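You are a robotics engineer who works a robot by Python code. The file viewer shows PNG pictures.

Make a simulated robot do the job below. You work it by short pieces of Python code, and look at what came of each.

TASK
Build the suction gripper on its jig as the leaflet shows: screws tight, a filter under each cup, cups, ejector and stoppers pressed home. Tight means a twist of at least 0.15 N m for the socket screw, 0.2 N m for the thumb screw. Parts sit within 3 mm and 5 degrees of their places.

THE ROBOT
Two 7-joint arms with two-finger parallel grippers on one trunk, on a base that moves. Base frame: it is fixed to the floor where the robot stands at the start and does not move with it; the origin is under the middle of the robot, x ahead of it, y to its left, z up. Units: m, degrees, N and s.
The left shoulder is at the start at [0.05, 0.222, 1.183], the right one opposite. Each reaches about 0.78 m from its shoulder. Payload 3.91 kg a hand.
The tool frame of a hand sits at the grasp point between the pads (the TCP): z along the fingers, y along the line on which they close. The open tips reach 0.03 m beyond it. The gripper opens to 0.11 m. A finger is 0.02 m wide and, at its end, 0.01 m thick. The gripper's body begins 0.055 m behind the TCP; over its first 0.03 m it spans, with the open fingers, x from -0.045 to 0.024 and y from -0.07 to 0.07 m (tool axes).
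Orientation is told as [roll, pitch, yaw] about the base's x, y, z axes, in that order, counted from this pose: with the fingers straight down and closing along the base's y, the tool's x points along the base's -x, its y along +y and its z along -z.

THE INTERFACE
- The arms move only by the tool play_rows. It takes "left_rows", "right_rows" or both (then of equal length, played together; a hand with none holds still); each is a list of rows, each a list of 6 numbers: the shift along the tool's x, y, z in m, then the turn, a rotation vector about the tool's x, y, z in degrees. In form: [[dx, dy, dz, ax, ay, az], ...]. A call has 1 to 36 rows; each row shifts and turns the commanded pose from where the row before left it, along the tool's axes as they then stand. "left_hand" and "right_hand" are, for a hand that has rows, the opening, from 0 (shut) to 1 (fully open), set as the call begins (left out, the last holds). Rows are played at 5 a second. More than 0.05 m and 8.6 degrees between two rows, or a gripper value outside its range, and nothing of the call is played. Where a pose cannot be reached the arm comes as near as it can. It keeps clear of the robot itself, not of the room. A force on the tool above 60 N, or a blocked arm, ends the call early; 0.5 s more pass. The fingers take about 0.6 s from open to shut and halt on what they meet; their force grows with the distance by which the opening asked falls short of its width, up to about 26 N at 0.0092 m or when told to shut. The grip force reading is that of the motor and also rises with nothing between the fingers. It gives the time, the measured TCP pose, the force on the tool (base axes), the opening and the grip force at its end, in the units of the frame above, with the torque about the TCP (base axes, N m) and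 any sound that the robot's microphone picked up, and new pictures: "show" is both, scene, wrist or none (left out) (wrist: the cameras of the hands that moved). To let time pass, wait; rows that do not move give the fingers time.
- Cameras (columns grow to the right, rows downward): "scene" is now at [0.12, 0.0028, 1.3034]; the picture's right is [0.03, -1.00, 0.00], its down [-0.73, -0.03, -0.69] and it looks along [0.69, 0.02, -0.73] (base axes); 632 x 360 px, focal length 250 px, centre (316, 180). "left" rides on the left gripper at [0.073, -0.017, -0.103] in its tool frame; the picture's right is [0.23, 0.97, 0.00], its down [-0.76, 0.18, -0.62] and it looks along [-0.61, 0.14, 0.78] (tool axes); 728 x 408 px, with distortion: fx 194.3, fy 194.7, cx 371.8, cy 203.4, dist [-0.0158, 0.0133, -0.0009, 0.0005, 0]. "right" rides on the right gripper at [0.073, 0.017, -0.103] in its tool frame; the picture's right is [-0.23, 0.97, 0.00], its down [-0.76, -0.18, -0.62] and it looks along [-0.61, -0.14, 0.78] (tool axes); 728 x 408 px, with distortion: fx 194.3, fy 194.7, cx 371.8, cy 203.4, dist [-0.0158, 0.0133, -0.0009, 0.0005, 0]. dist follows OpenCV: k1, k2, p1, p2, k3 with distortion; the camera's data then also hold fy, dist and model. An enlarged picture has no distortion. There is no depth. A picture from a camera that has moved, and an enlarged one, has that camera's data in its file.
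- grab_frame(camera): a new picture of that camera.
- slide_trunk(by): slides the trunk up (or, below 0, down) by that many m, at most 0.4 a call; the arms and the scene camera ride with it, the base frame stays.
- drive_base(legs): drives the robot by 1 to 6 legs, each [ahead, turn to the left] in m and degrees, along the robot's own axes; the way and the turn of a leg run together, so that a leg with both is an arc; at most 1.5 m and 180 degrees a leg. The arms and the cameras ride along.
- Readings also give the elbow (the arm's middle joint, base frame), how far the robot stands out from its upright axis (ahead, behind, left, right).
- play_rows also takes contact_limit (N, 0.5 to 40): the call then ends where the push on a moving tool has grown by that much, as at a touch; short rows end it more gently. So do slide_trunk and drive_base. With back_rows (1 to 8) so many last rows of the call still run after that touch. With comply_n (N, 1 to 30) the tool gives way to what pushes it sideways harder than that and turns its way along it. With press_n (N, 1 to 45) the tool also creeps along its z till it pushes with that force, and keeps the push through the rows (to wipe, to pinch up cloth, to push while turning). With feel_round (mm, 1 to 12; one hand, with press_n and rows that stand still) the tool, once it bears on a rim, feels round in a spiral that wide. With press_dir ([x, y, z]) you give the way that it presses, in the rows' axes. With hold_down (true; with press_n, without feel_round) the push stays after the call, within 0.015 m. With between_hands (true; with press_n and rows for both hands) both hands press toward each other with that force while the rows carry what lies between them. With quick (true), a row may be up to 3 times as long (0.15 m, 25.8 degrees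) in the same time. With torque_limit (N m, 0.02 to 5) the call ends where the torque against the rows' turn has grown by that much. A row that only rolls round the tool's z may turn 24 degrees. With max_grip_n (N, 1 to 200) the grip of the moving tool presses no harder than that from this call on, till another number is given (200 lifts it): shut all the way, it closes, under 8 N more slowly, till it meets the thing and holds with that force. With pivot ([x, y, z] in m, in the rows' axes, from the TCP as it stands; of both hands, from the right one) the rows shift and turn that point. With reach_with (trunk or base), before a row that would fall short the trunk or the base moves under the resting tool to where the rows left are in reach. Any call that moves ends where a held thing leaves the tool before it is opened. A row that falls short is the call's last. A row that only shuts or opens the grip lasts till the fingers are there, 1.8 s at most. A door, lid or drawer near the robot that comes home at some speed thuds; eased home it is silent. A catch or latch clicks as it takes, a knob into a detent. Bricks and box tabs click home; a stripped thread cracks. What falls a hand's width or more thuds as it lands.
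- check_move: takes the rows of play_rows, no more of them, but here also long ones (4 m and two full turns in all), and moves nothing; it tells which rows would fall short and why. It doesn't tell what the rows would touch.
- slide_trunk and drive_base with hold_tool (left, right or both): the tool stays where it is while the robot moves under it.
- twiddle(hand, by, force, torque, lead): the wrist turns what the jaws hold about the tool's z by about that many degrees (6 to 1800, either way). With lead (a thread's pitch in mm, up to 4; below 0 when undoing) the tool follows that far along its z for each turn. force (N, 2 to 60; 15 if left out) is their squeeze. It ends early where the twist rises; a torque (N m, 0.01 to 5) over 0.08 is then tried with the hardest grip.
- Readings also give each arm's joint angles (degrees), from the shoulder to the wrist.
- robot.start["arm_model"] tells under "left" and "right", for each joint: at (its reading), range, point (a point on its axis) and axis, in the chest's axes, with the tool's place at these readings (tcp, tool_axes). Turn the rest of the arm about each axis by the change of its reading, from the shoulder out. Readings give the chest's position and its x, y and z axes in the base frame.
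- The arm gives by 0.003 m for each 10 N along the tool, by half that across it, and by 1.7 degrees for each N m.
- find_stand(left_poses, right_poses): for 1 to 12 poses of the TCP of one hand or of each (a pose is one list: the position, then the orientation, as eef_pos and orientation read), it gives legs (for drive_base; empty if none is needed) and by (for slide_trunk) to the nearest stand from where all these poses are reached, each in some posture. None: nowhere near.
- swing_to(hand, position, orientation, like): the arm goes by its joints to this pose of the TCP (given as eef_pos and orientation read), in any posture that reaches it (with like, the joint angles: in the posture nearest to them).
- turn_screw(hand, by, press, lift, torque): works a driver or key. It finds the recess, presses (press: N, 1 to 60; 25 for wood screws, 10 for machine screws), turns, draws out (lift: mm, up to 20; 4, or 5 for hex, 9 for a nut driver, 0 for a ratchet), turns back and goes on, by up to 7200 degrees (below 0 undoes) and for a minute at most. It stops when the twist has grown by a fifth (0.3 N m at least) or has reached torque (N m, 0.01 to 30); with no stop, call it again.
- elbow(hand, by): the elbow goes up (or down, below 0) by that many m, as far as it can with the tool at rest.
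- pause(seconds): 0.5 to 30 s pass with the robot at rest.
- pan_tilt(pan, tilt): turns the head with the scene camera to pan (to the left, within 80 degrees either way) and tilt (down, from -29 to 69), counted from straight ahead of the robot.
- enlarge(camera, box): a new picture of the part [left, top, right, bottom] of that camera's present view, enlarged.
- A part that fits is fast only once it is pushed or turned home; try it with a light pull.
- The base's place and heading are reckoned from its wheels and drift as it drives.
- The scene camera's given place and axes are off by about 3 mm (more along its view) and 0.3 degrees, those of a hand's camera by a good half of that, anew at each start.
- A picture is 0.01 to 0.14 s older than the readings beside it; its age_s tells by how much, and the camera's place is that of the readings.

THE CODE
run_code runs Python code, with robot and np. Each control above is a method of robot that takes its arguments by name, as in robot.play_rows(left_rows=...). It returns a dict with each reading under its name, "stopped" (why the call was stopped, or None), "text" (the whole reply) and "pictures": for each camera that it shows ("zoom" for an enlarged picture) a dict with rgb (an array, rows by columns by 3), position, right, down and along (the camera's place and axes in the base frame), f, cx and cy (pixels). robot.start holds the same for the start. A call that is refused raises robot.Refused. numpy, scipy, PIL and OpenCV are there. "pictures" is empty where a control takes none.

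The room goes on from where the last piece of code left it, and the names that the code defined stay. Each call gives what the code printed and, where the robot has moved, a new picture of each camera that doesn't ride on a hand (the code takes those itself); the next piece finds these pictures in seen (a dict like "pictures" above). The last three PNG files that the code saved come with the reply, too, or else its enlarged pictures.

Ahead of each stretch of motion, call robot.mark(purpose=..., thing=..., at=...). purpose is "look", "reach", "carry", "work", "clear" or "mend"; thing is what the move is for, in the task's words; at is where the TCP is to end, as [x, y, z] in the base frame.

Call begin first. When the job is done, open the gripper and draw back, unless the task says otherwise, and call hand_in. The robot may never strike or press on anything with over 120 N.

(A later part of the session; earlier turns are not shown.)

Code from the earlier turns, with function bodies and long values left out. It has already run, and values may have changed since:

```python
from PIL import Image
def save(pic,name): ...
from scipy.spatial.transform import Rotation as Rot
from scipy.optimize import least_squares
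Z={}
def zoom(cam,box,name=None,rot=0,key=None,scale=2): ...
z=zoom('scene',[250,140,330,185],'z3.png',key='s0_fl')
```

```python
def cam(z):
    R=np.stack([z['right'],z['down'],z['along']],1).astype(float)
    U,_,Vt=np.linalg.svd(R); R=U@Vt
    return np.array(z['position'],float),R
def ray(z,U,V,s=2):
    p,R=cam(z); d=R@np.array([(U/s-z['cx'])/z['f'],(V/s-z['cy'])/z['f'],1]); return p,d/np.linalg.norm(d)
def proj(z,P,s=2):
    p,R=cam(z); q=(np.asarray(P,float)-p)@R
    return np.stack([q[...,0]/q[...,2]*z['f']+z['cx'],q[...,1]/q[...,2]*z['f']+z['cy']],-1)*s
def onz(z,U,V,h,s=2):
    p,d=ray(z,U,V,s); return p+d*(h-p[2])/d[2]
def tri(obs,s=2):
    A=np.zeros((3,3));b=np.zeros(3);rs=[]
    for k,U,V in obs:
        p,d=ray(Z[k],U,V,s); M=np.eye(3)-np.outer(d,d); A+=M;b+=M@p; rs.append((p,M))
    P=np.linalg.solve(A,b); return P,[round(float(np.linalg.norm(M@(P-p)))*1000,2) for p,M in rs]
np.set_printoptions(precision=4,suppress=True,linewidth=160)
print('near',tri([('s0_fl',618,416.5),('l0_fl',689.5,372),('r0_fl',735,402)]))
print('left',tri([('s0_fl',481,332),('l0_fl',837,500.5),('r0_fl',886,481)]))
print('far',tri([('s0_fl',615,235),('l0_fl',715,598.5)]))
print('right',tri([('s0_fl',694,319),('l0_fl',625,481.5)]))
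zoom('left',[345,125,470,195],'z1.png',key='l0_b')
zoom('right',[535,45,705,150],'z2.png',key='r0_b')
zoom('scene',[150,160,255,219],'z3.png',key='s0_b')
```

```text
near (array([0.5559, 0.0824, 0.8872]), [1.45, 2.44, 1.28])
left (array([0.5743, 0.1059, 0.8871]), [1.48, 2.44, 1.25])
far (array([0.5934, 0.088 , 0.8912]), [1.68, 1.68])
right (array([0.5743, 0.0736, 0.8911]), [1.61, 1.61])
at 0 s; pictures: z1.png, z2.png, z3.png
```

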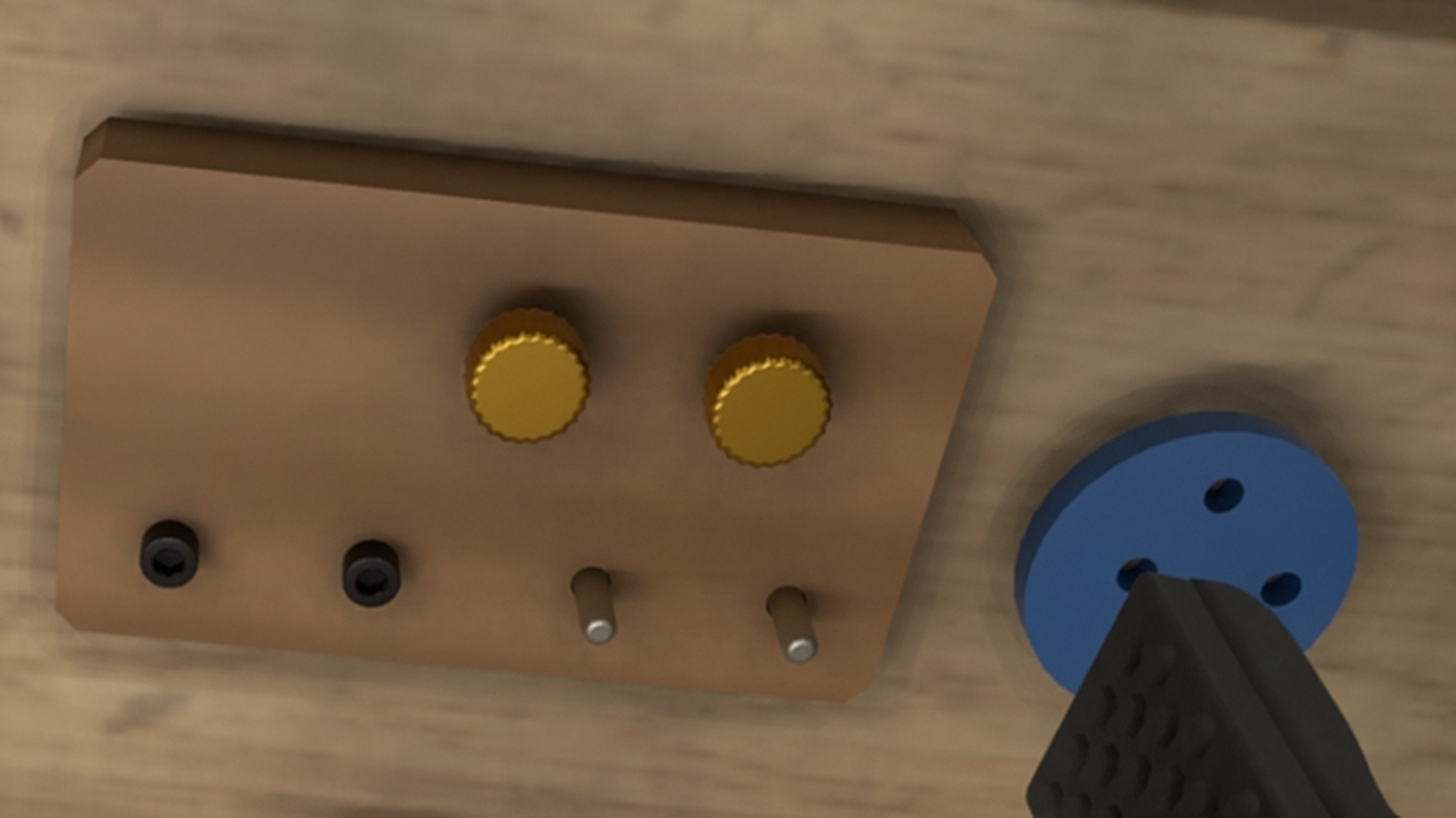

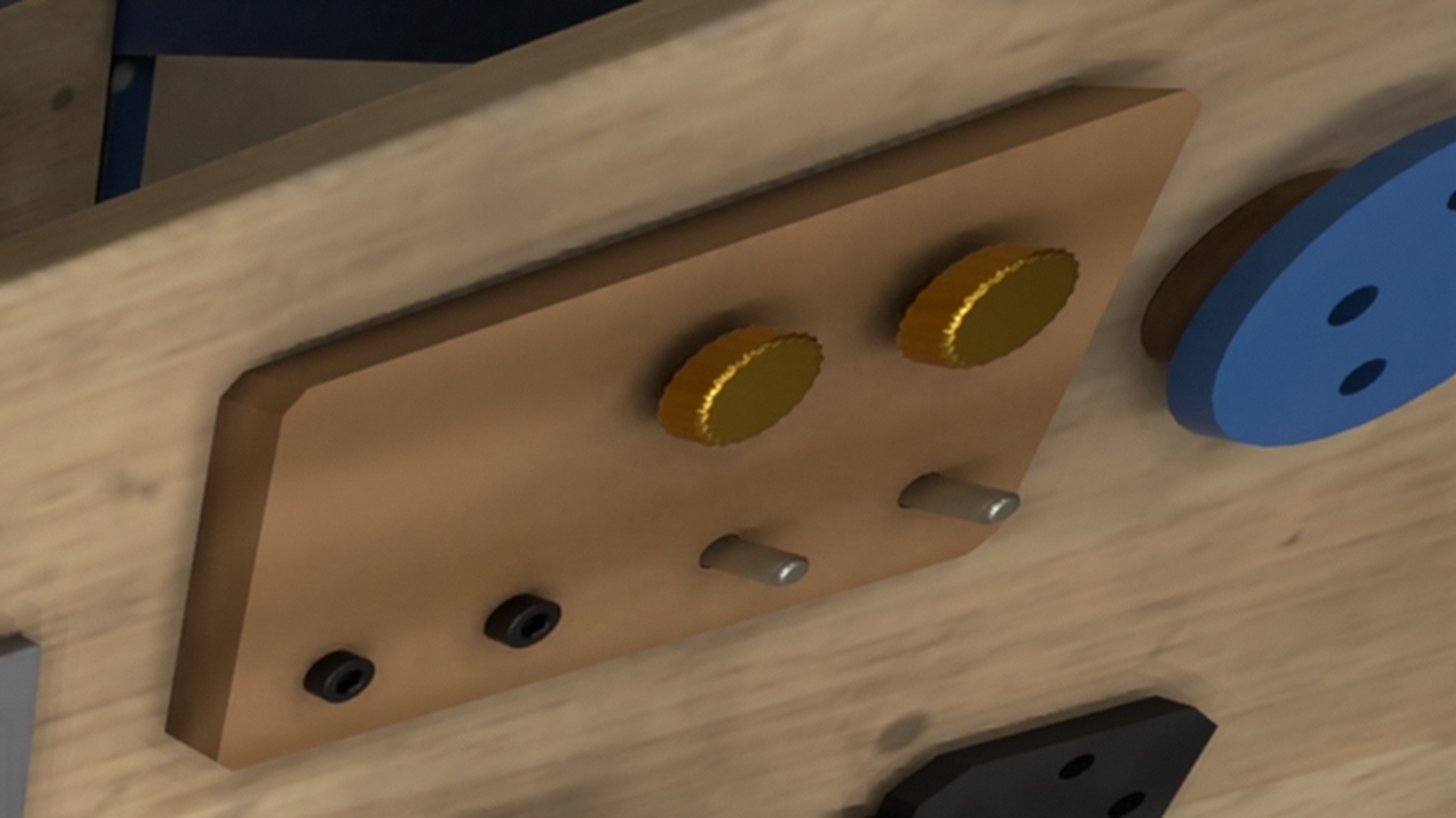

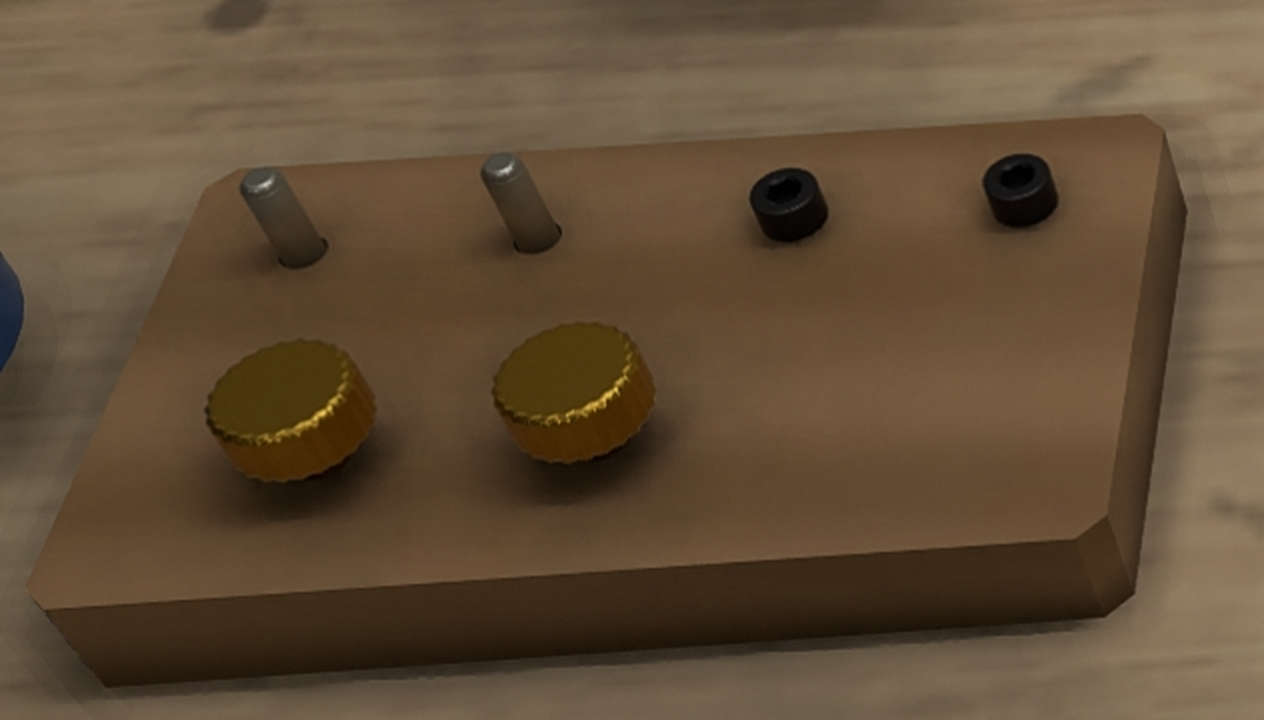

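```python
zoom('left',[78,122,214,205],'z1.png',key='l0_c')
zoom('right',[295,172,395,245],'z2.png',key='r0_c')
zoom('scene',[392,120,497,179],'z3.png',key='s0_c')
```

```text
at 0 s; pictures: z1.png, z2.png, z3.png
```

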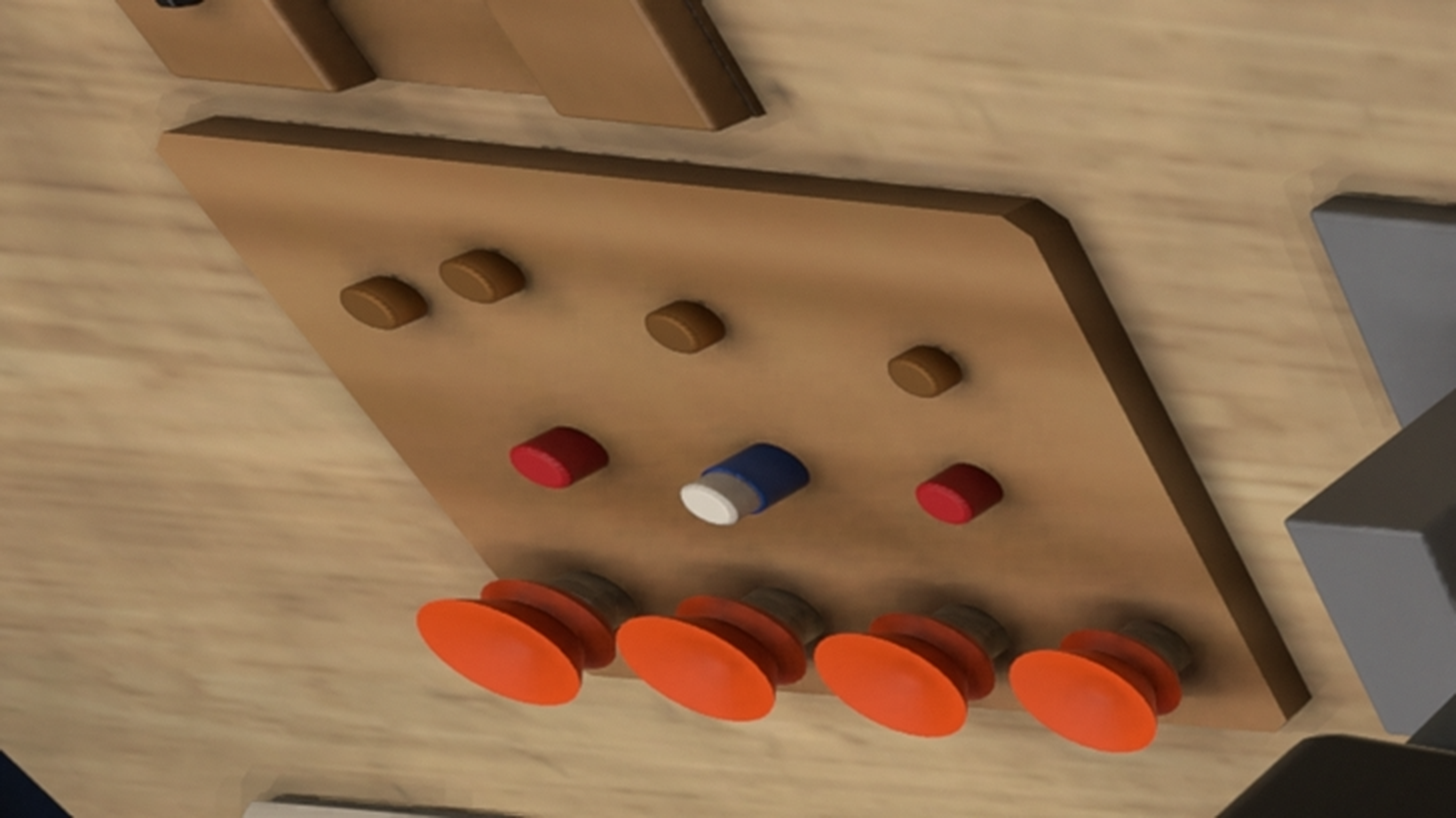

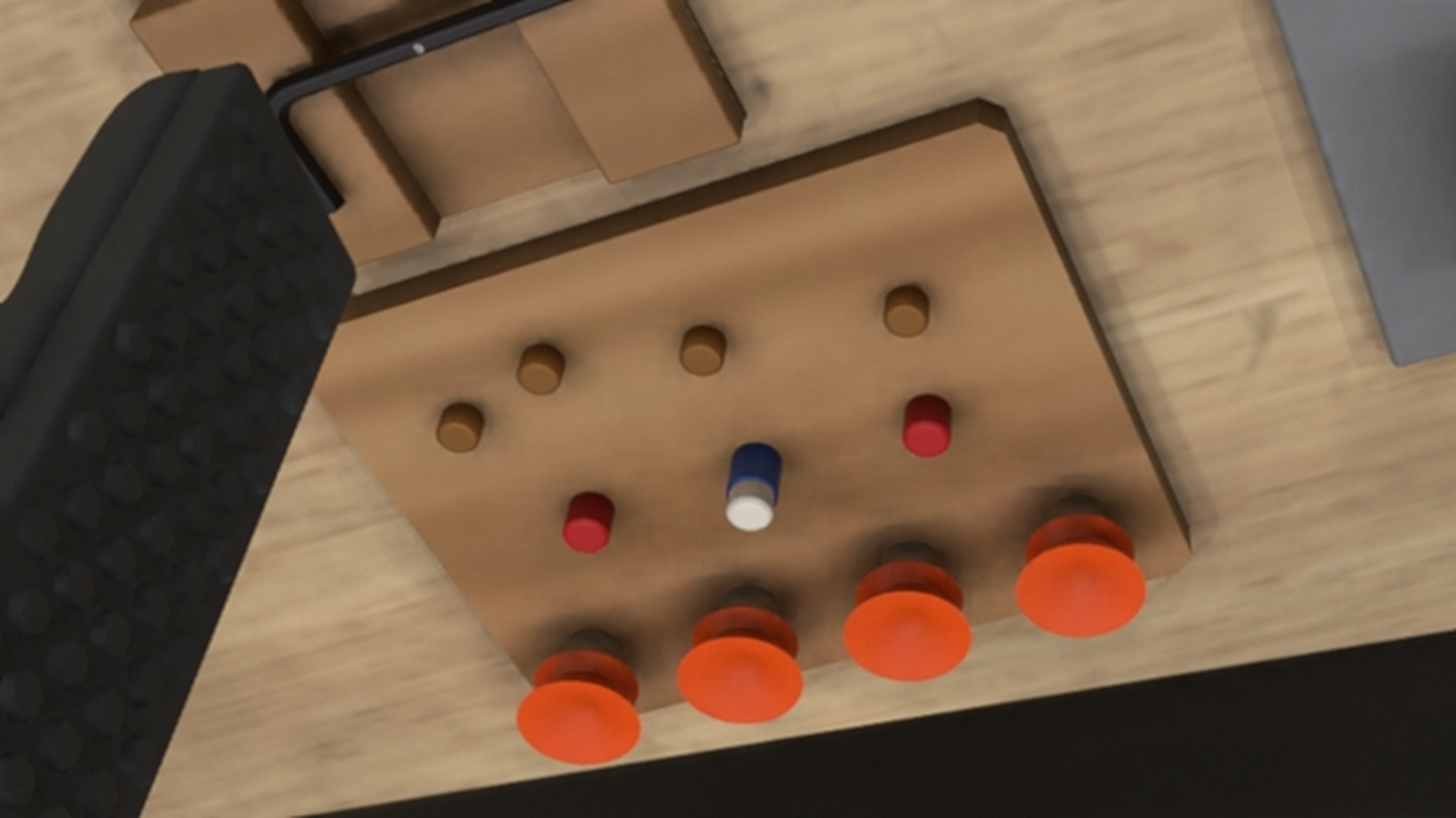

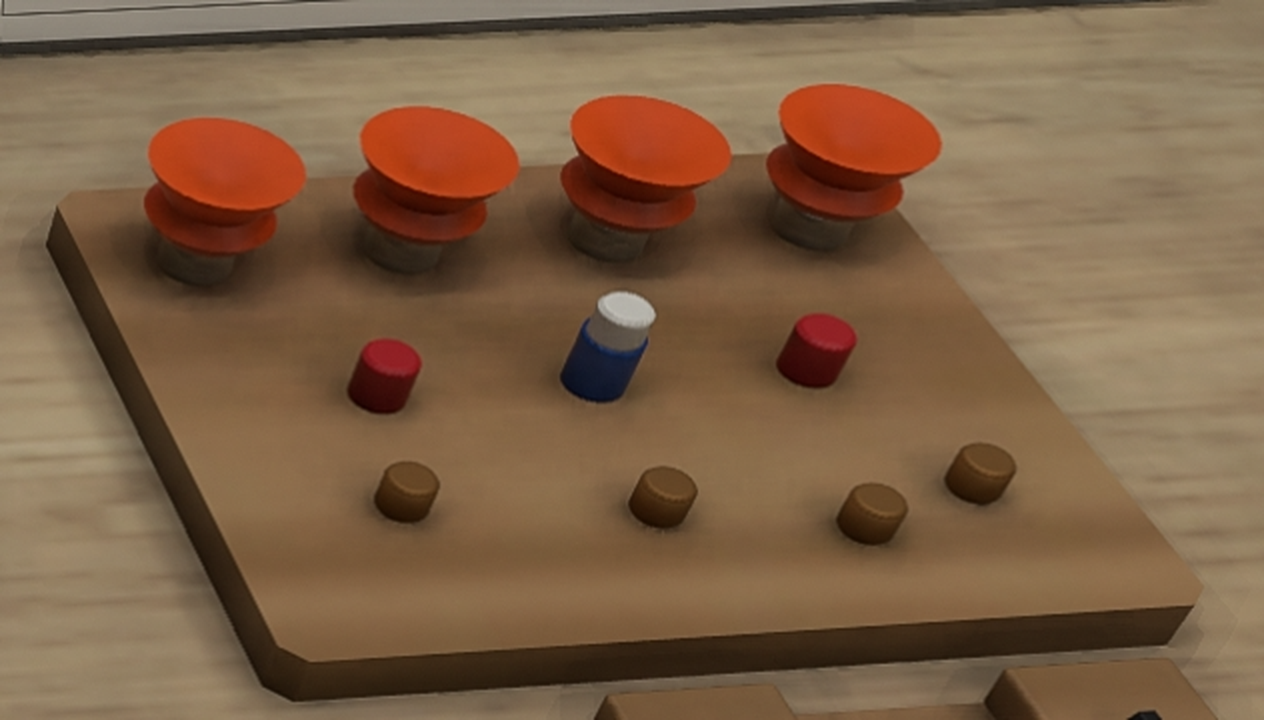

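```python
zoom('left',[355,190,455,246],'z1.png',key='l0_a')
zoom('right',[545,125,695,215],'z2.png',key='r0_a')
zoom('scene',[138,108,243,167],'z3.png',key='s0_a')
```

```text
at 0 s; pictures: z1.png, z2.png, z3.png
```

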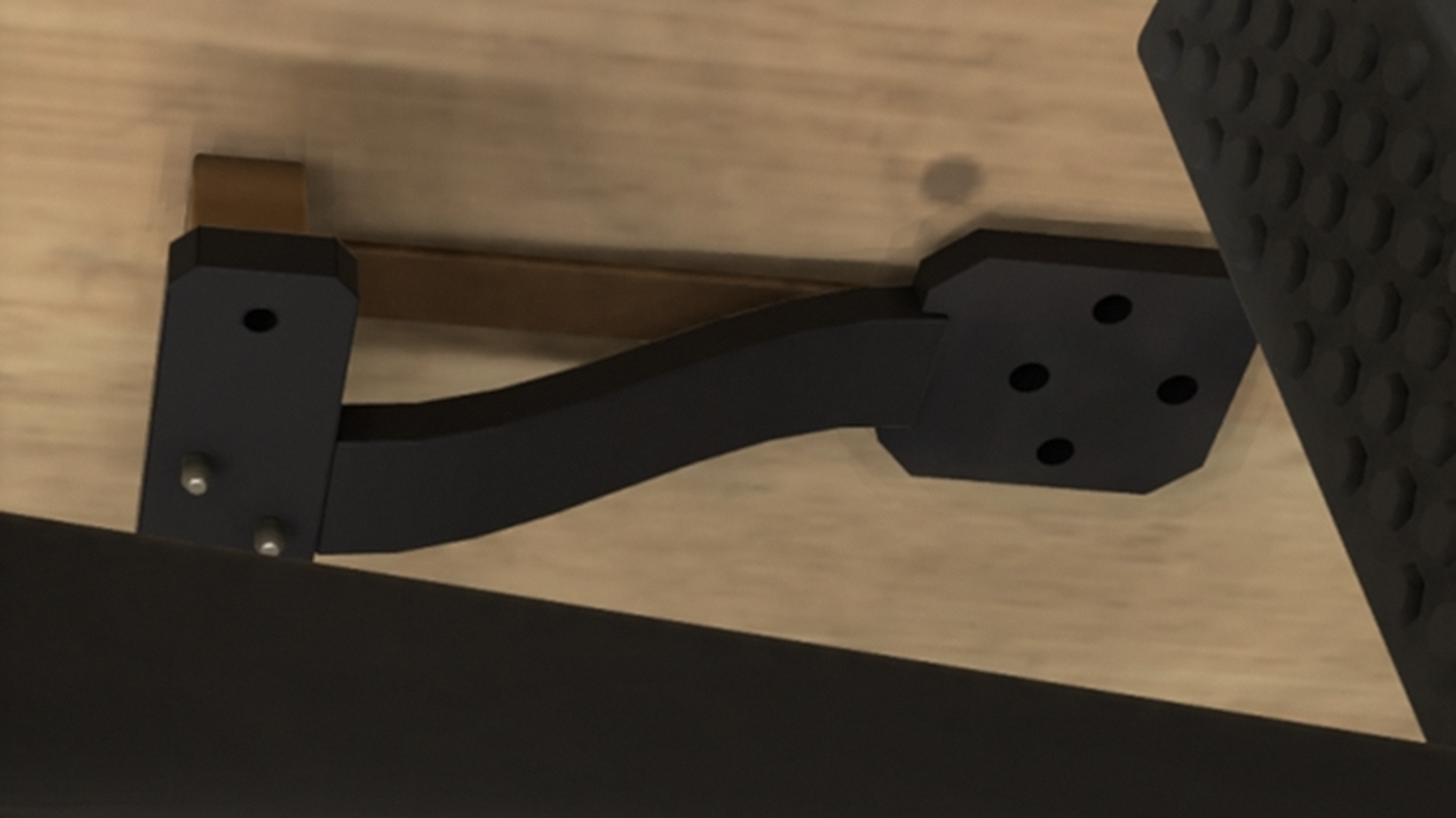

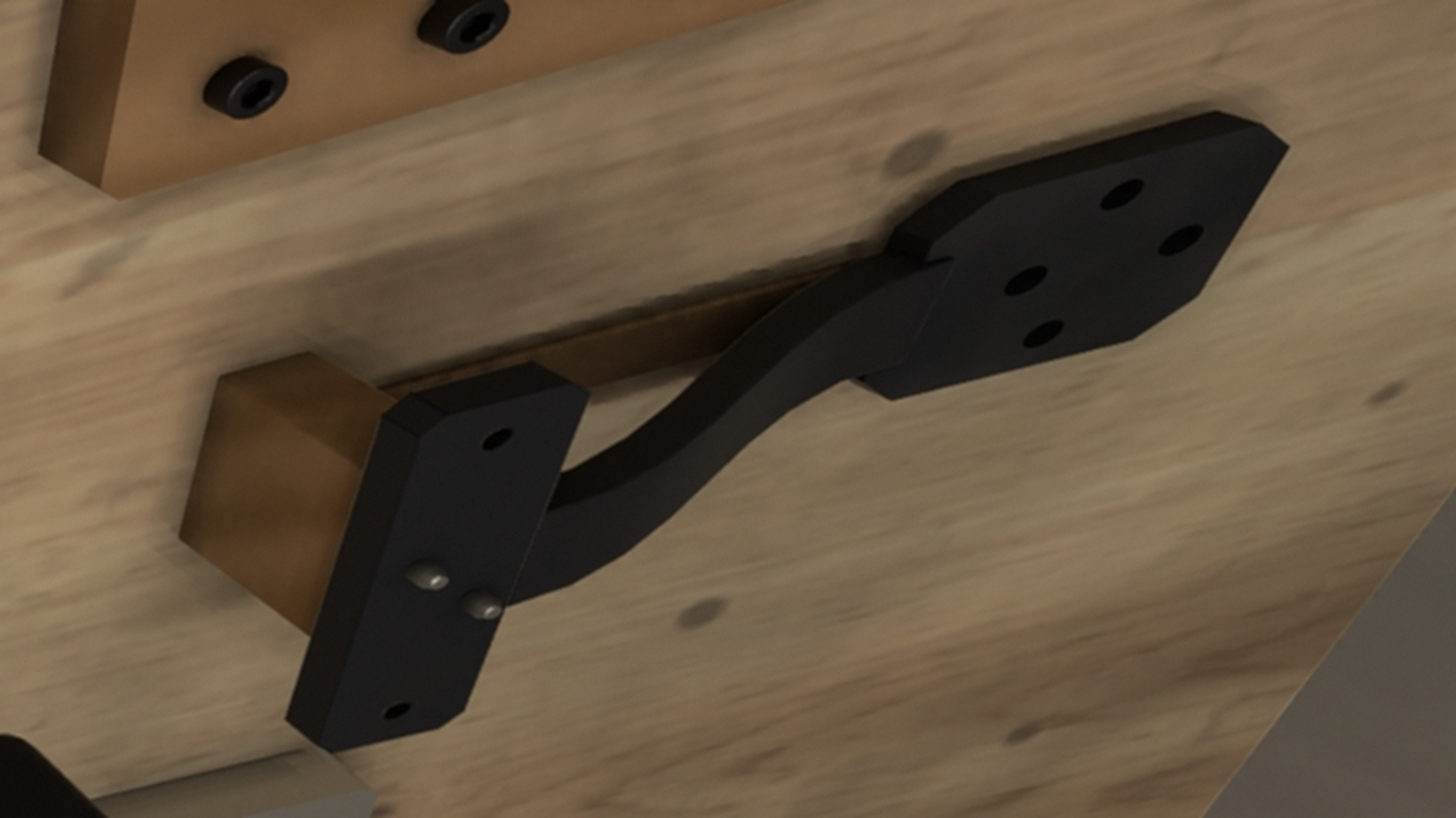

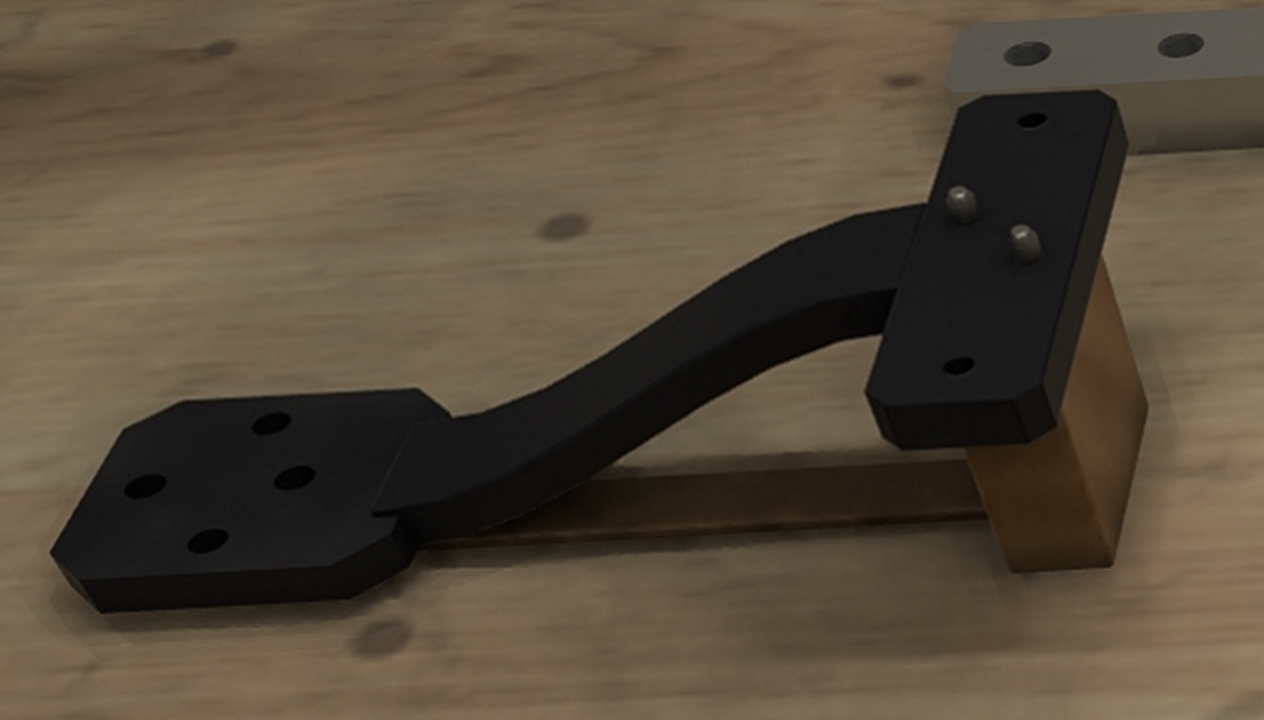

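```python
zoom('left',[40,75,160,142],'z1.png',key='l0_k')
zoom('right',[275,150,365,200],'z2.png',key='r0_k')
zoom('scene',[435,167,515,212],'z3.png',key='s0_k')
```

```text
at 0 s; pictures: z1.png, z2.png, z3.png
```

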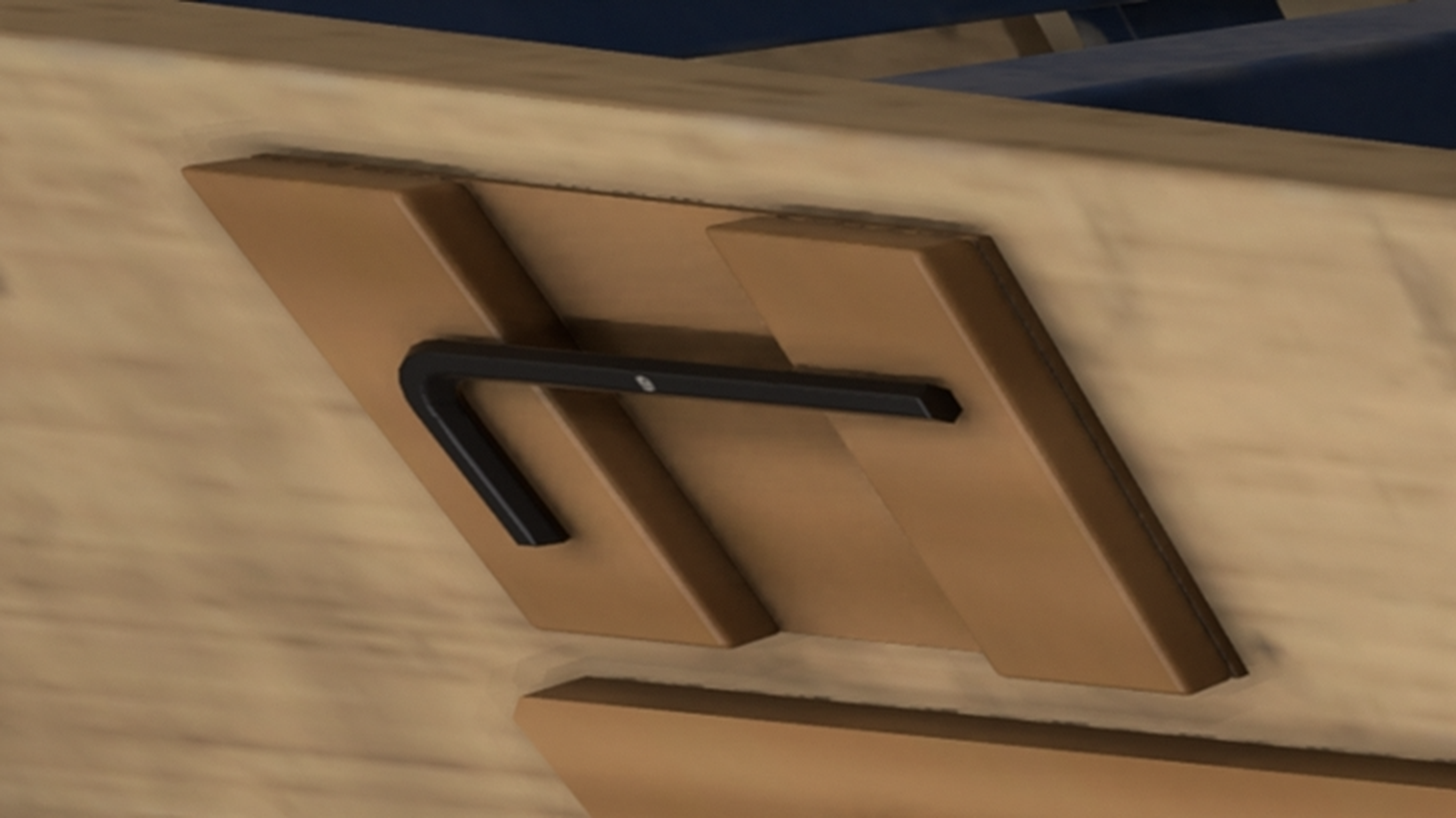

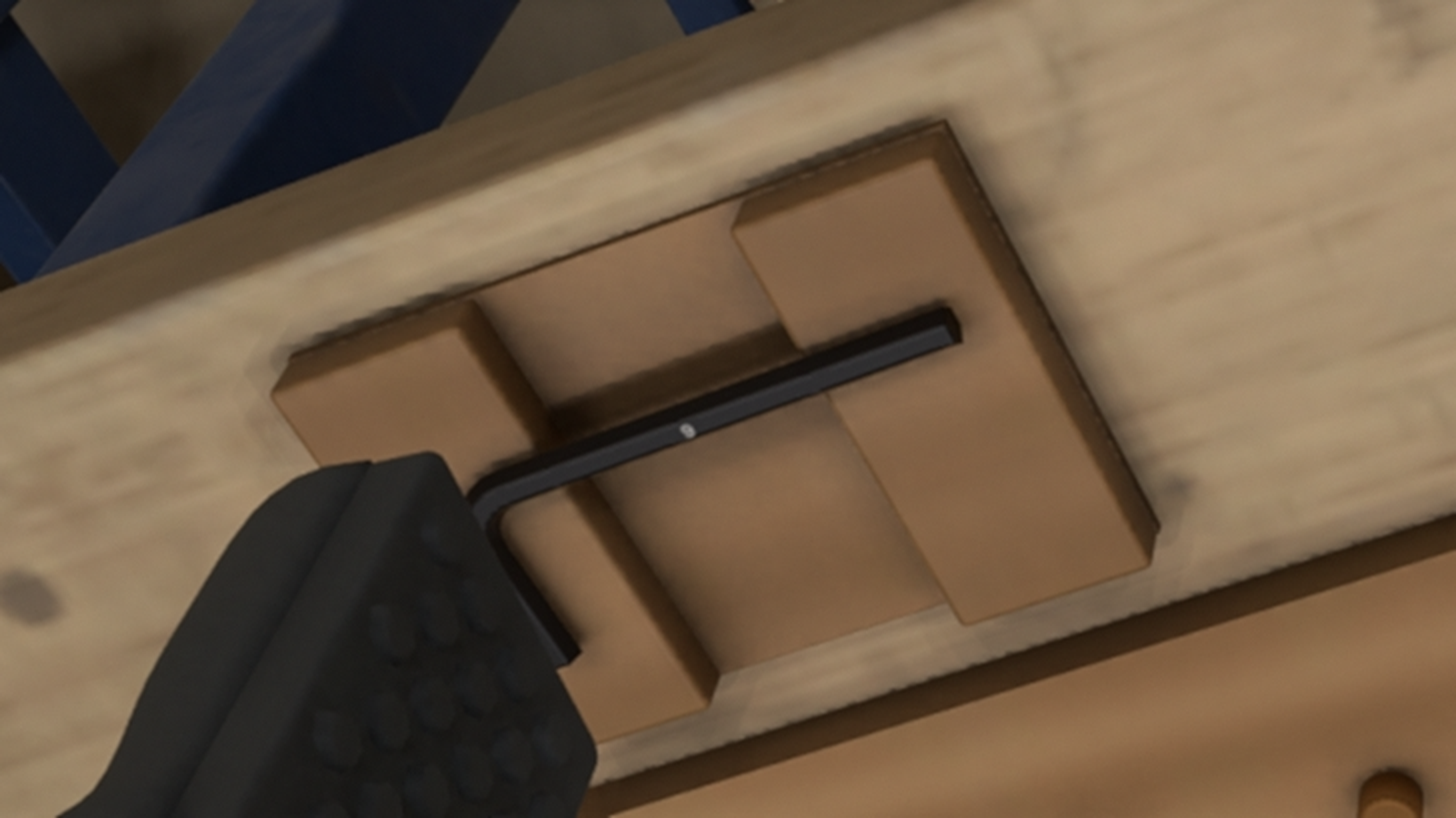

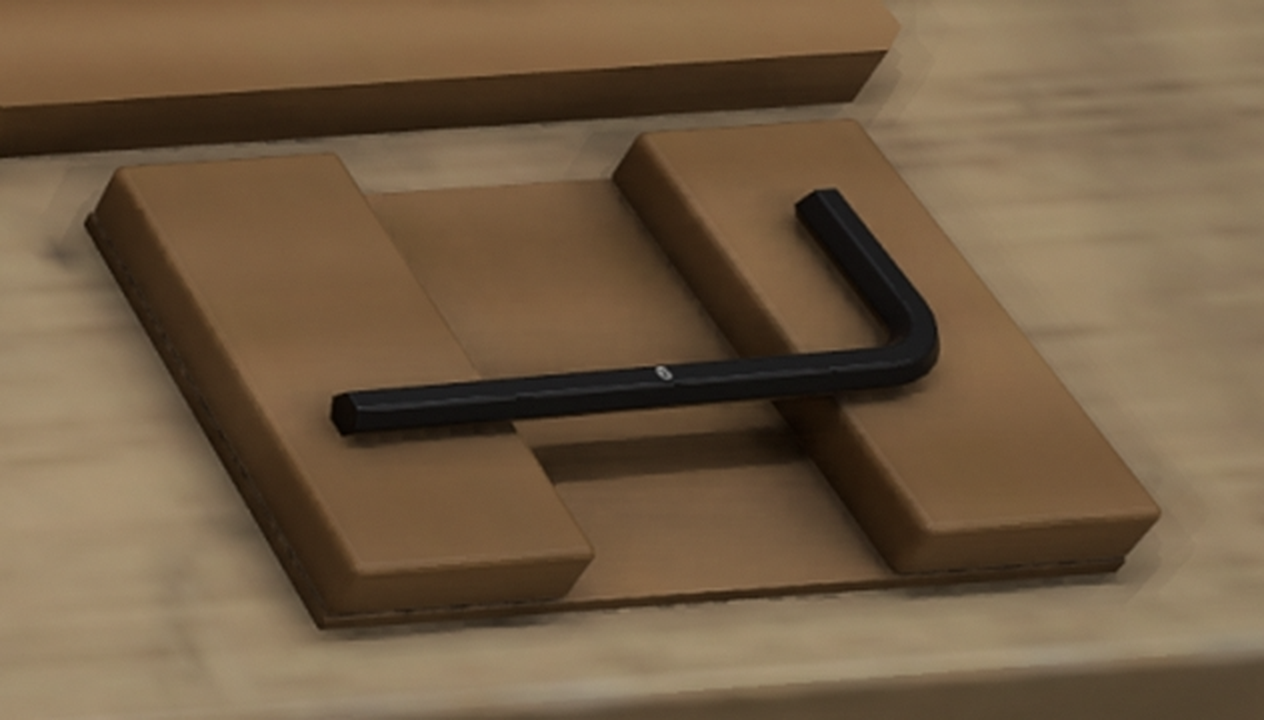

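```python
OBS={} # name -> list of (key,U,V)
def ob(name,*l): OBS.setdefault(name,[]).extend(l)
ob('fN',('s0_fl',618,416.5),('l0_fl',689.5,372),('r0_fl',735,402))
ob('fL',('s0_fl',481,332),('l0_fl',837,500.5),('r0_fl',886,481))
ob('fF',('s0_fl',615,235),('l0_fl',715,598.5))
ob('fR',('s0_fl',694,319),('l0_fl',625,481.5))
ob('pinA',('s0_b',259,179),('l0_b',800.5,649),('r0_b',1003,507))
ob('pinB',('s0_b',499,164),('l0_b',599,630.5),('r0_b',792.5,571))
ob('scrA',('s0_b',784,189),('l0_b',371,581),('r0_b',533,624))
ob('scrB',('s0_b',1016.5,175),('l0_b',169,561),('r0_b',349,680))
ob('thA',('s0_b',279,391),('l0_b',770,413),('r0_b',1012,306))
ob('thB',('s0_b',567,372),('l0_b',529,388),('r0_b',760,389))
ob('flt1',('s0_c',409,477),('l0_c',911,376),('r0_c',906,319))
ob('flt2',('s0_c',666,482),('l0_c',670,332),('r0_c',702,358))
ob('flt3',('s0_c',877,499),('l0_c',465.5,281),('r0_c',539,376))
ob('flt4',('s0_c',986,459),('l0_c',367,307),('r0_c',458,435))
ob('stp1',('s0_c',390.5,356),('l0_c',942,502),('r0_c',926,438))
ob('stp2',('s0_c',826,331),('l0_c',539,466),('r0_c',586,535))
ob('ej',('s0_c',626.5,310),('l0_c',709,504),('r0_c',749.5,513))
ob('cup1',('s0_c',227,164),('l0_c',1083,701),('r0_c',1081,591))
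ob('cup2',('s0_c',439.5,152),('l0_c',891,685),('r0_c',908,636))
ob('cup3',('s0_c',651,141),('l0_c',696,669),('r0_c',740,680))
ob('cup4',('s0_c',860,130),('l0_c',498,653),('r0_c',578,723))
ob('aN',('s0_a',208,541),('l0_a',1112,309),('r0_a',1122,194))
ob('aF',('s0_a',271,423),('l0_a',1055,451),('r0_a',1043,333))
ob('aL',('s0_a',145,486),('l0_a',1177,389),('r0_a',1181,240))
ob('aR',('s0_a',294,477),('l0_a',1029,377),('r0_a',1025,280))
ob('hN',('s0_a',958,365.5),('l0_a',260,320),('r0_a',497,438))
ob('hF',('s0_a',1031,120),('r0_a',397,711))
ob('studN',('s0_a',1020,231),('l0_a',197,486),('r0_a',439,580))
ob('studF',('s0_a',958,192),('l0_a',268,548),('r0_a',492,610))
ob('key6',('s0_k',664,372.5),('l0_k',645,382.5),('r0_k',687,430.5))
ob('keytip',('s0_k',345,414),('l0_k',941,404))
ob('knot',('s0_a',381,638),('l0_a',950,179),('r0_a',914,153))
CAL={'scene':np.zeros(6),'left':np.zeros(6),'right':np.zeros(6)}
def cam0(z):
    R=np.stack([z['right'],z['down'],z['along']],1).astype(float)
    U,_,Vt=np.linalg.svd(R); return np.array(z['position'],float),U@Vt
def cam(z,cal=None):
    c=(cal or CAL)[z['cam']]
    if '_c0' not in z: z['_c0']=cam0(z)
    p,R=z['_c0']
    return p+R@c[:3], R@Rot.from_rotvec(c[3:]).as_matrix()
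PT={}
def bundle(names=None,verbose=True,extra=None):
    global CAL
    names=names or [n for n in OBS if len(OBS[n])>=2]
    x0=np.concatenate([CAL['scene'],CAL['left'],CAL['right']]+[tri(OBS[n])[0] for n in names])
    sig=np.concatenate([[.003,.003,.005],np.radians([.3]*3),[.0017,.0017,.0027],np.radians([.17]*3),[.0017,.0017,.0027],np.radians([.17]*3)])
    keys=sorted({o[0] for n in names for o in OBS[n]})
    def f(x,det=False):
        cal={'scene':x[:6],'left':x[6:12],'right':x[12:18]}
        C={k:cam(Z[k],cal) for k in keys}
        r=[x[:18]/sig]; D=[]
        P={n:x[18+3*i:21+3*i] for i,n in enumerate(names)}
        for n in names:
            for k,U,V in OBS[n]:
                z=Z[k];p,R=C[k];q=(P[n]-p)@R
                e=np.array([q[0]/q[2]-(U/2-z['cx'])/z['f'],q[1]/q[2]-(V/2-z['cy'])/z['f']])*q[2]
                s=np.hypot(0.00012,q[2]*0.6/z['f'])
                r.append(e/s); D.append((n,k,e*1000))
        if extra: r.append(np.asarray(extra(P,cal),float))
        return D if det else np.concatenate(r)
    s=least_squares(f,x0,x_scale=0.001,loss='soft_l1',f_scale=2.0)
    x=s.x; CAL={'scene':x[:6],'left':x[6:12],'right':x[12:18]}
    for i,n in enumerate(names): PT[n]=x[18+3*i:21+3*i]
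    D=f(x,True)
    cov=np.linalg.pinv(s.jac.T@s.jac); sd=np.sqrt(np.diag(cov))
    for j,c in enumerate(CAL): print(c,CAL[c][:3]*1000,np.degrees(CAL[c][3:]),'sd',sd[6*j:6*j+3]*1000)
    print('rms mm',np.sqrt(np.mean([e@e for _,_,e in D])),[(n,k,e.round(2).tolist()) for n,k,e in D if np.linalg.norm(e)>0.6])
    if verbose:
        for i,n in enumerate(names): print(n,PT[n],(sd[18+3*i:21+3*i]*1000).round(1))
bundle()
```

```text
scene [ 2.0515 -0.7845  1.134 ] [-0.2506 -0.1813  0.0026] sd [1.2891 1.4861 1.8437]
left [0.3369 0.2373 0.3004] [-0.1714 -0.1178 -0.0679] sd [1.6033 1.3323 1.8711]
right [ 0.1147 -0.484  -0.5409] [0.1139 0.006  0.0296] sd [1.576  1.3379 1.8942]
rms mm 0.1805818695899523 []
fN [0.5557 0.0825 0.8869] [2.8 1.6 3.6]
fL [0.574  0.1059 0.8869] [2.9 1.7 3.6]
fF [0.5975 0.0876 0.8868] [3.1 1.7 3.7]
fR [0.5781 0.073  0.8868] [3.  1.6 3.7]
pinA [0.5136 0.3498 0.8912] [2.7 2.9 3.8]
pinB [0.5194 0.3053 0.8911] [2.7 2.6 3.8]
scrA [0.5254 0.2552 0.8796] [2.7 2.3 3.8]
scrB [0.5308 0.2106 0.8797] [2.7 2.1 3.7]
thA [0.4612 0.3232 0.8915] [2.4 2.7 3.8]
thB [0.4676 0.2734 0.8913] [2.4 2.4 3.7]
flt1 [ 0.6114 -0.2637  0.8692] [3.3 2.6 3.9]
flt2 [ 0.6115 -0.3178  0.8693] [3.3 2.9 4. ]
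flt3 [ 0.6077 -0.3606  0.8692] [3.4 3.2 4.1]
flt4 [ 0.6215 -0.3887  0.869 ] [3.5 3.4 4.1]
stp1 [ 0.649  -0.2686  0.8713] [3.5 2.6 4. ]
stp2 [ 0.6613 -0.3678  0.8713] [3.7 3.3 4.1]
ej [ 0.6557 -0.3186  0.8806] [3.6 3.  4. ]
cup1 [ 0.6961 -0.2382  0.8884] [3.8 2.5 3.8]
cup2 [ 0.7021 -0.2876  0.8885] [3.9 2.8 3.9]
cup3 [ 0.7084 -0.3376  0.8883] [4.  3.1 4. ]
cup4 [ 0.7145 -0.3873  0.8884] [4.1 3.5 4. ]
aN [0.6215 0.4541 0.8624] [3.5 3.8 4.2]
aF [0.6633 0.4593 0.8624] [3.8 3.9 4.2]
aL [0.6398 0.4776 0.8625] [3.7 4.  4.2]
aR [0.644  0.4449 0.8624] [3.6 3.7 4.2]
hN [0.619  0.267  0.9177] [3.3 2.4 3.6]
hF [0.7116 0.279  0.917 ] [3.9 2.6 3.7]
studN [0.6576 0.2636 0.9245] [3.5 2.4 3.6]
studF [0.6711 0.2811 0.9246] [3.6 2.5 3.6]
key6 [ 0.5103 -0.353   0.8678] [2.7 3.1 4. ]
keytip [ 0.5041 -0.307   0.8638] [2.7 2.8 4. ]
knot [0.6073 0.4149 0.8468] [3.4 3.5 4.2]
at 0 s; pictures: none, as the robot has not moved
```

```python
z=zoom('scene',[0,0,632,360],key='s0_all')
for n,(u,v) in dict(FL=(35,243),FR=(605,202)).items(): print(n,onz(z,2*u,2*v,0.847))
zoom('scene',[210,85,315,144],'z1.png',key='s0_bar')
zoom('left',[100,0,600,200],'z2.png',key='l0_floor')
zoom('right',[400,0,728,184],'z3.png',key='r0_floor')
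```

```text
FL [0.3545 0.5804 0.847 ]
FR [ 0.5029 -0.6494  0.847 ]
at 0 s; pictures: z1.png, z2.png, z3.png
```

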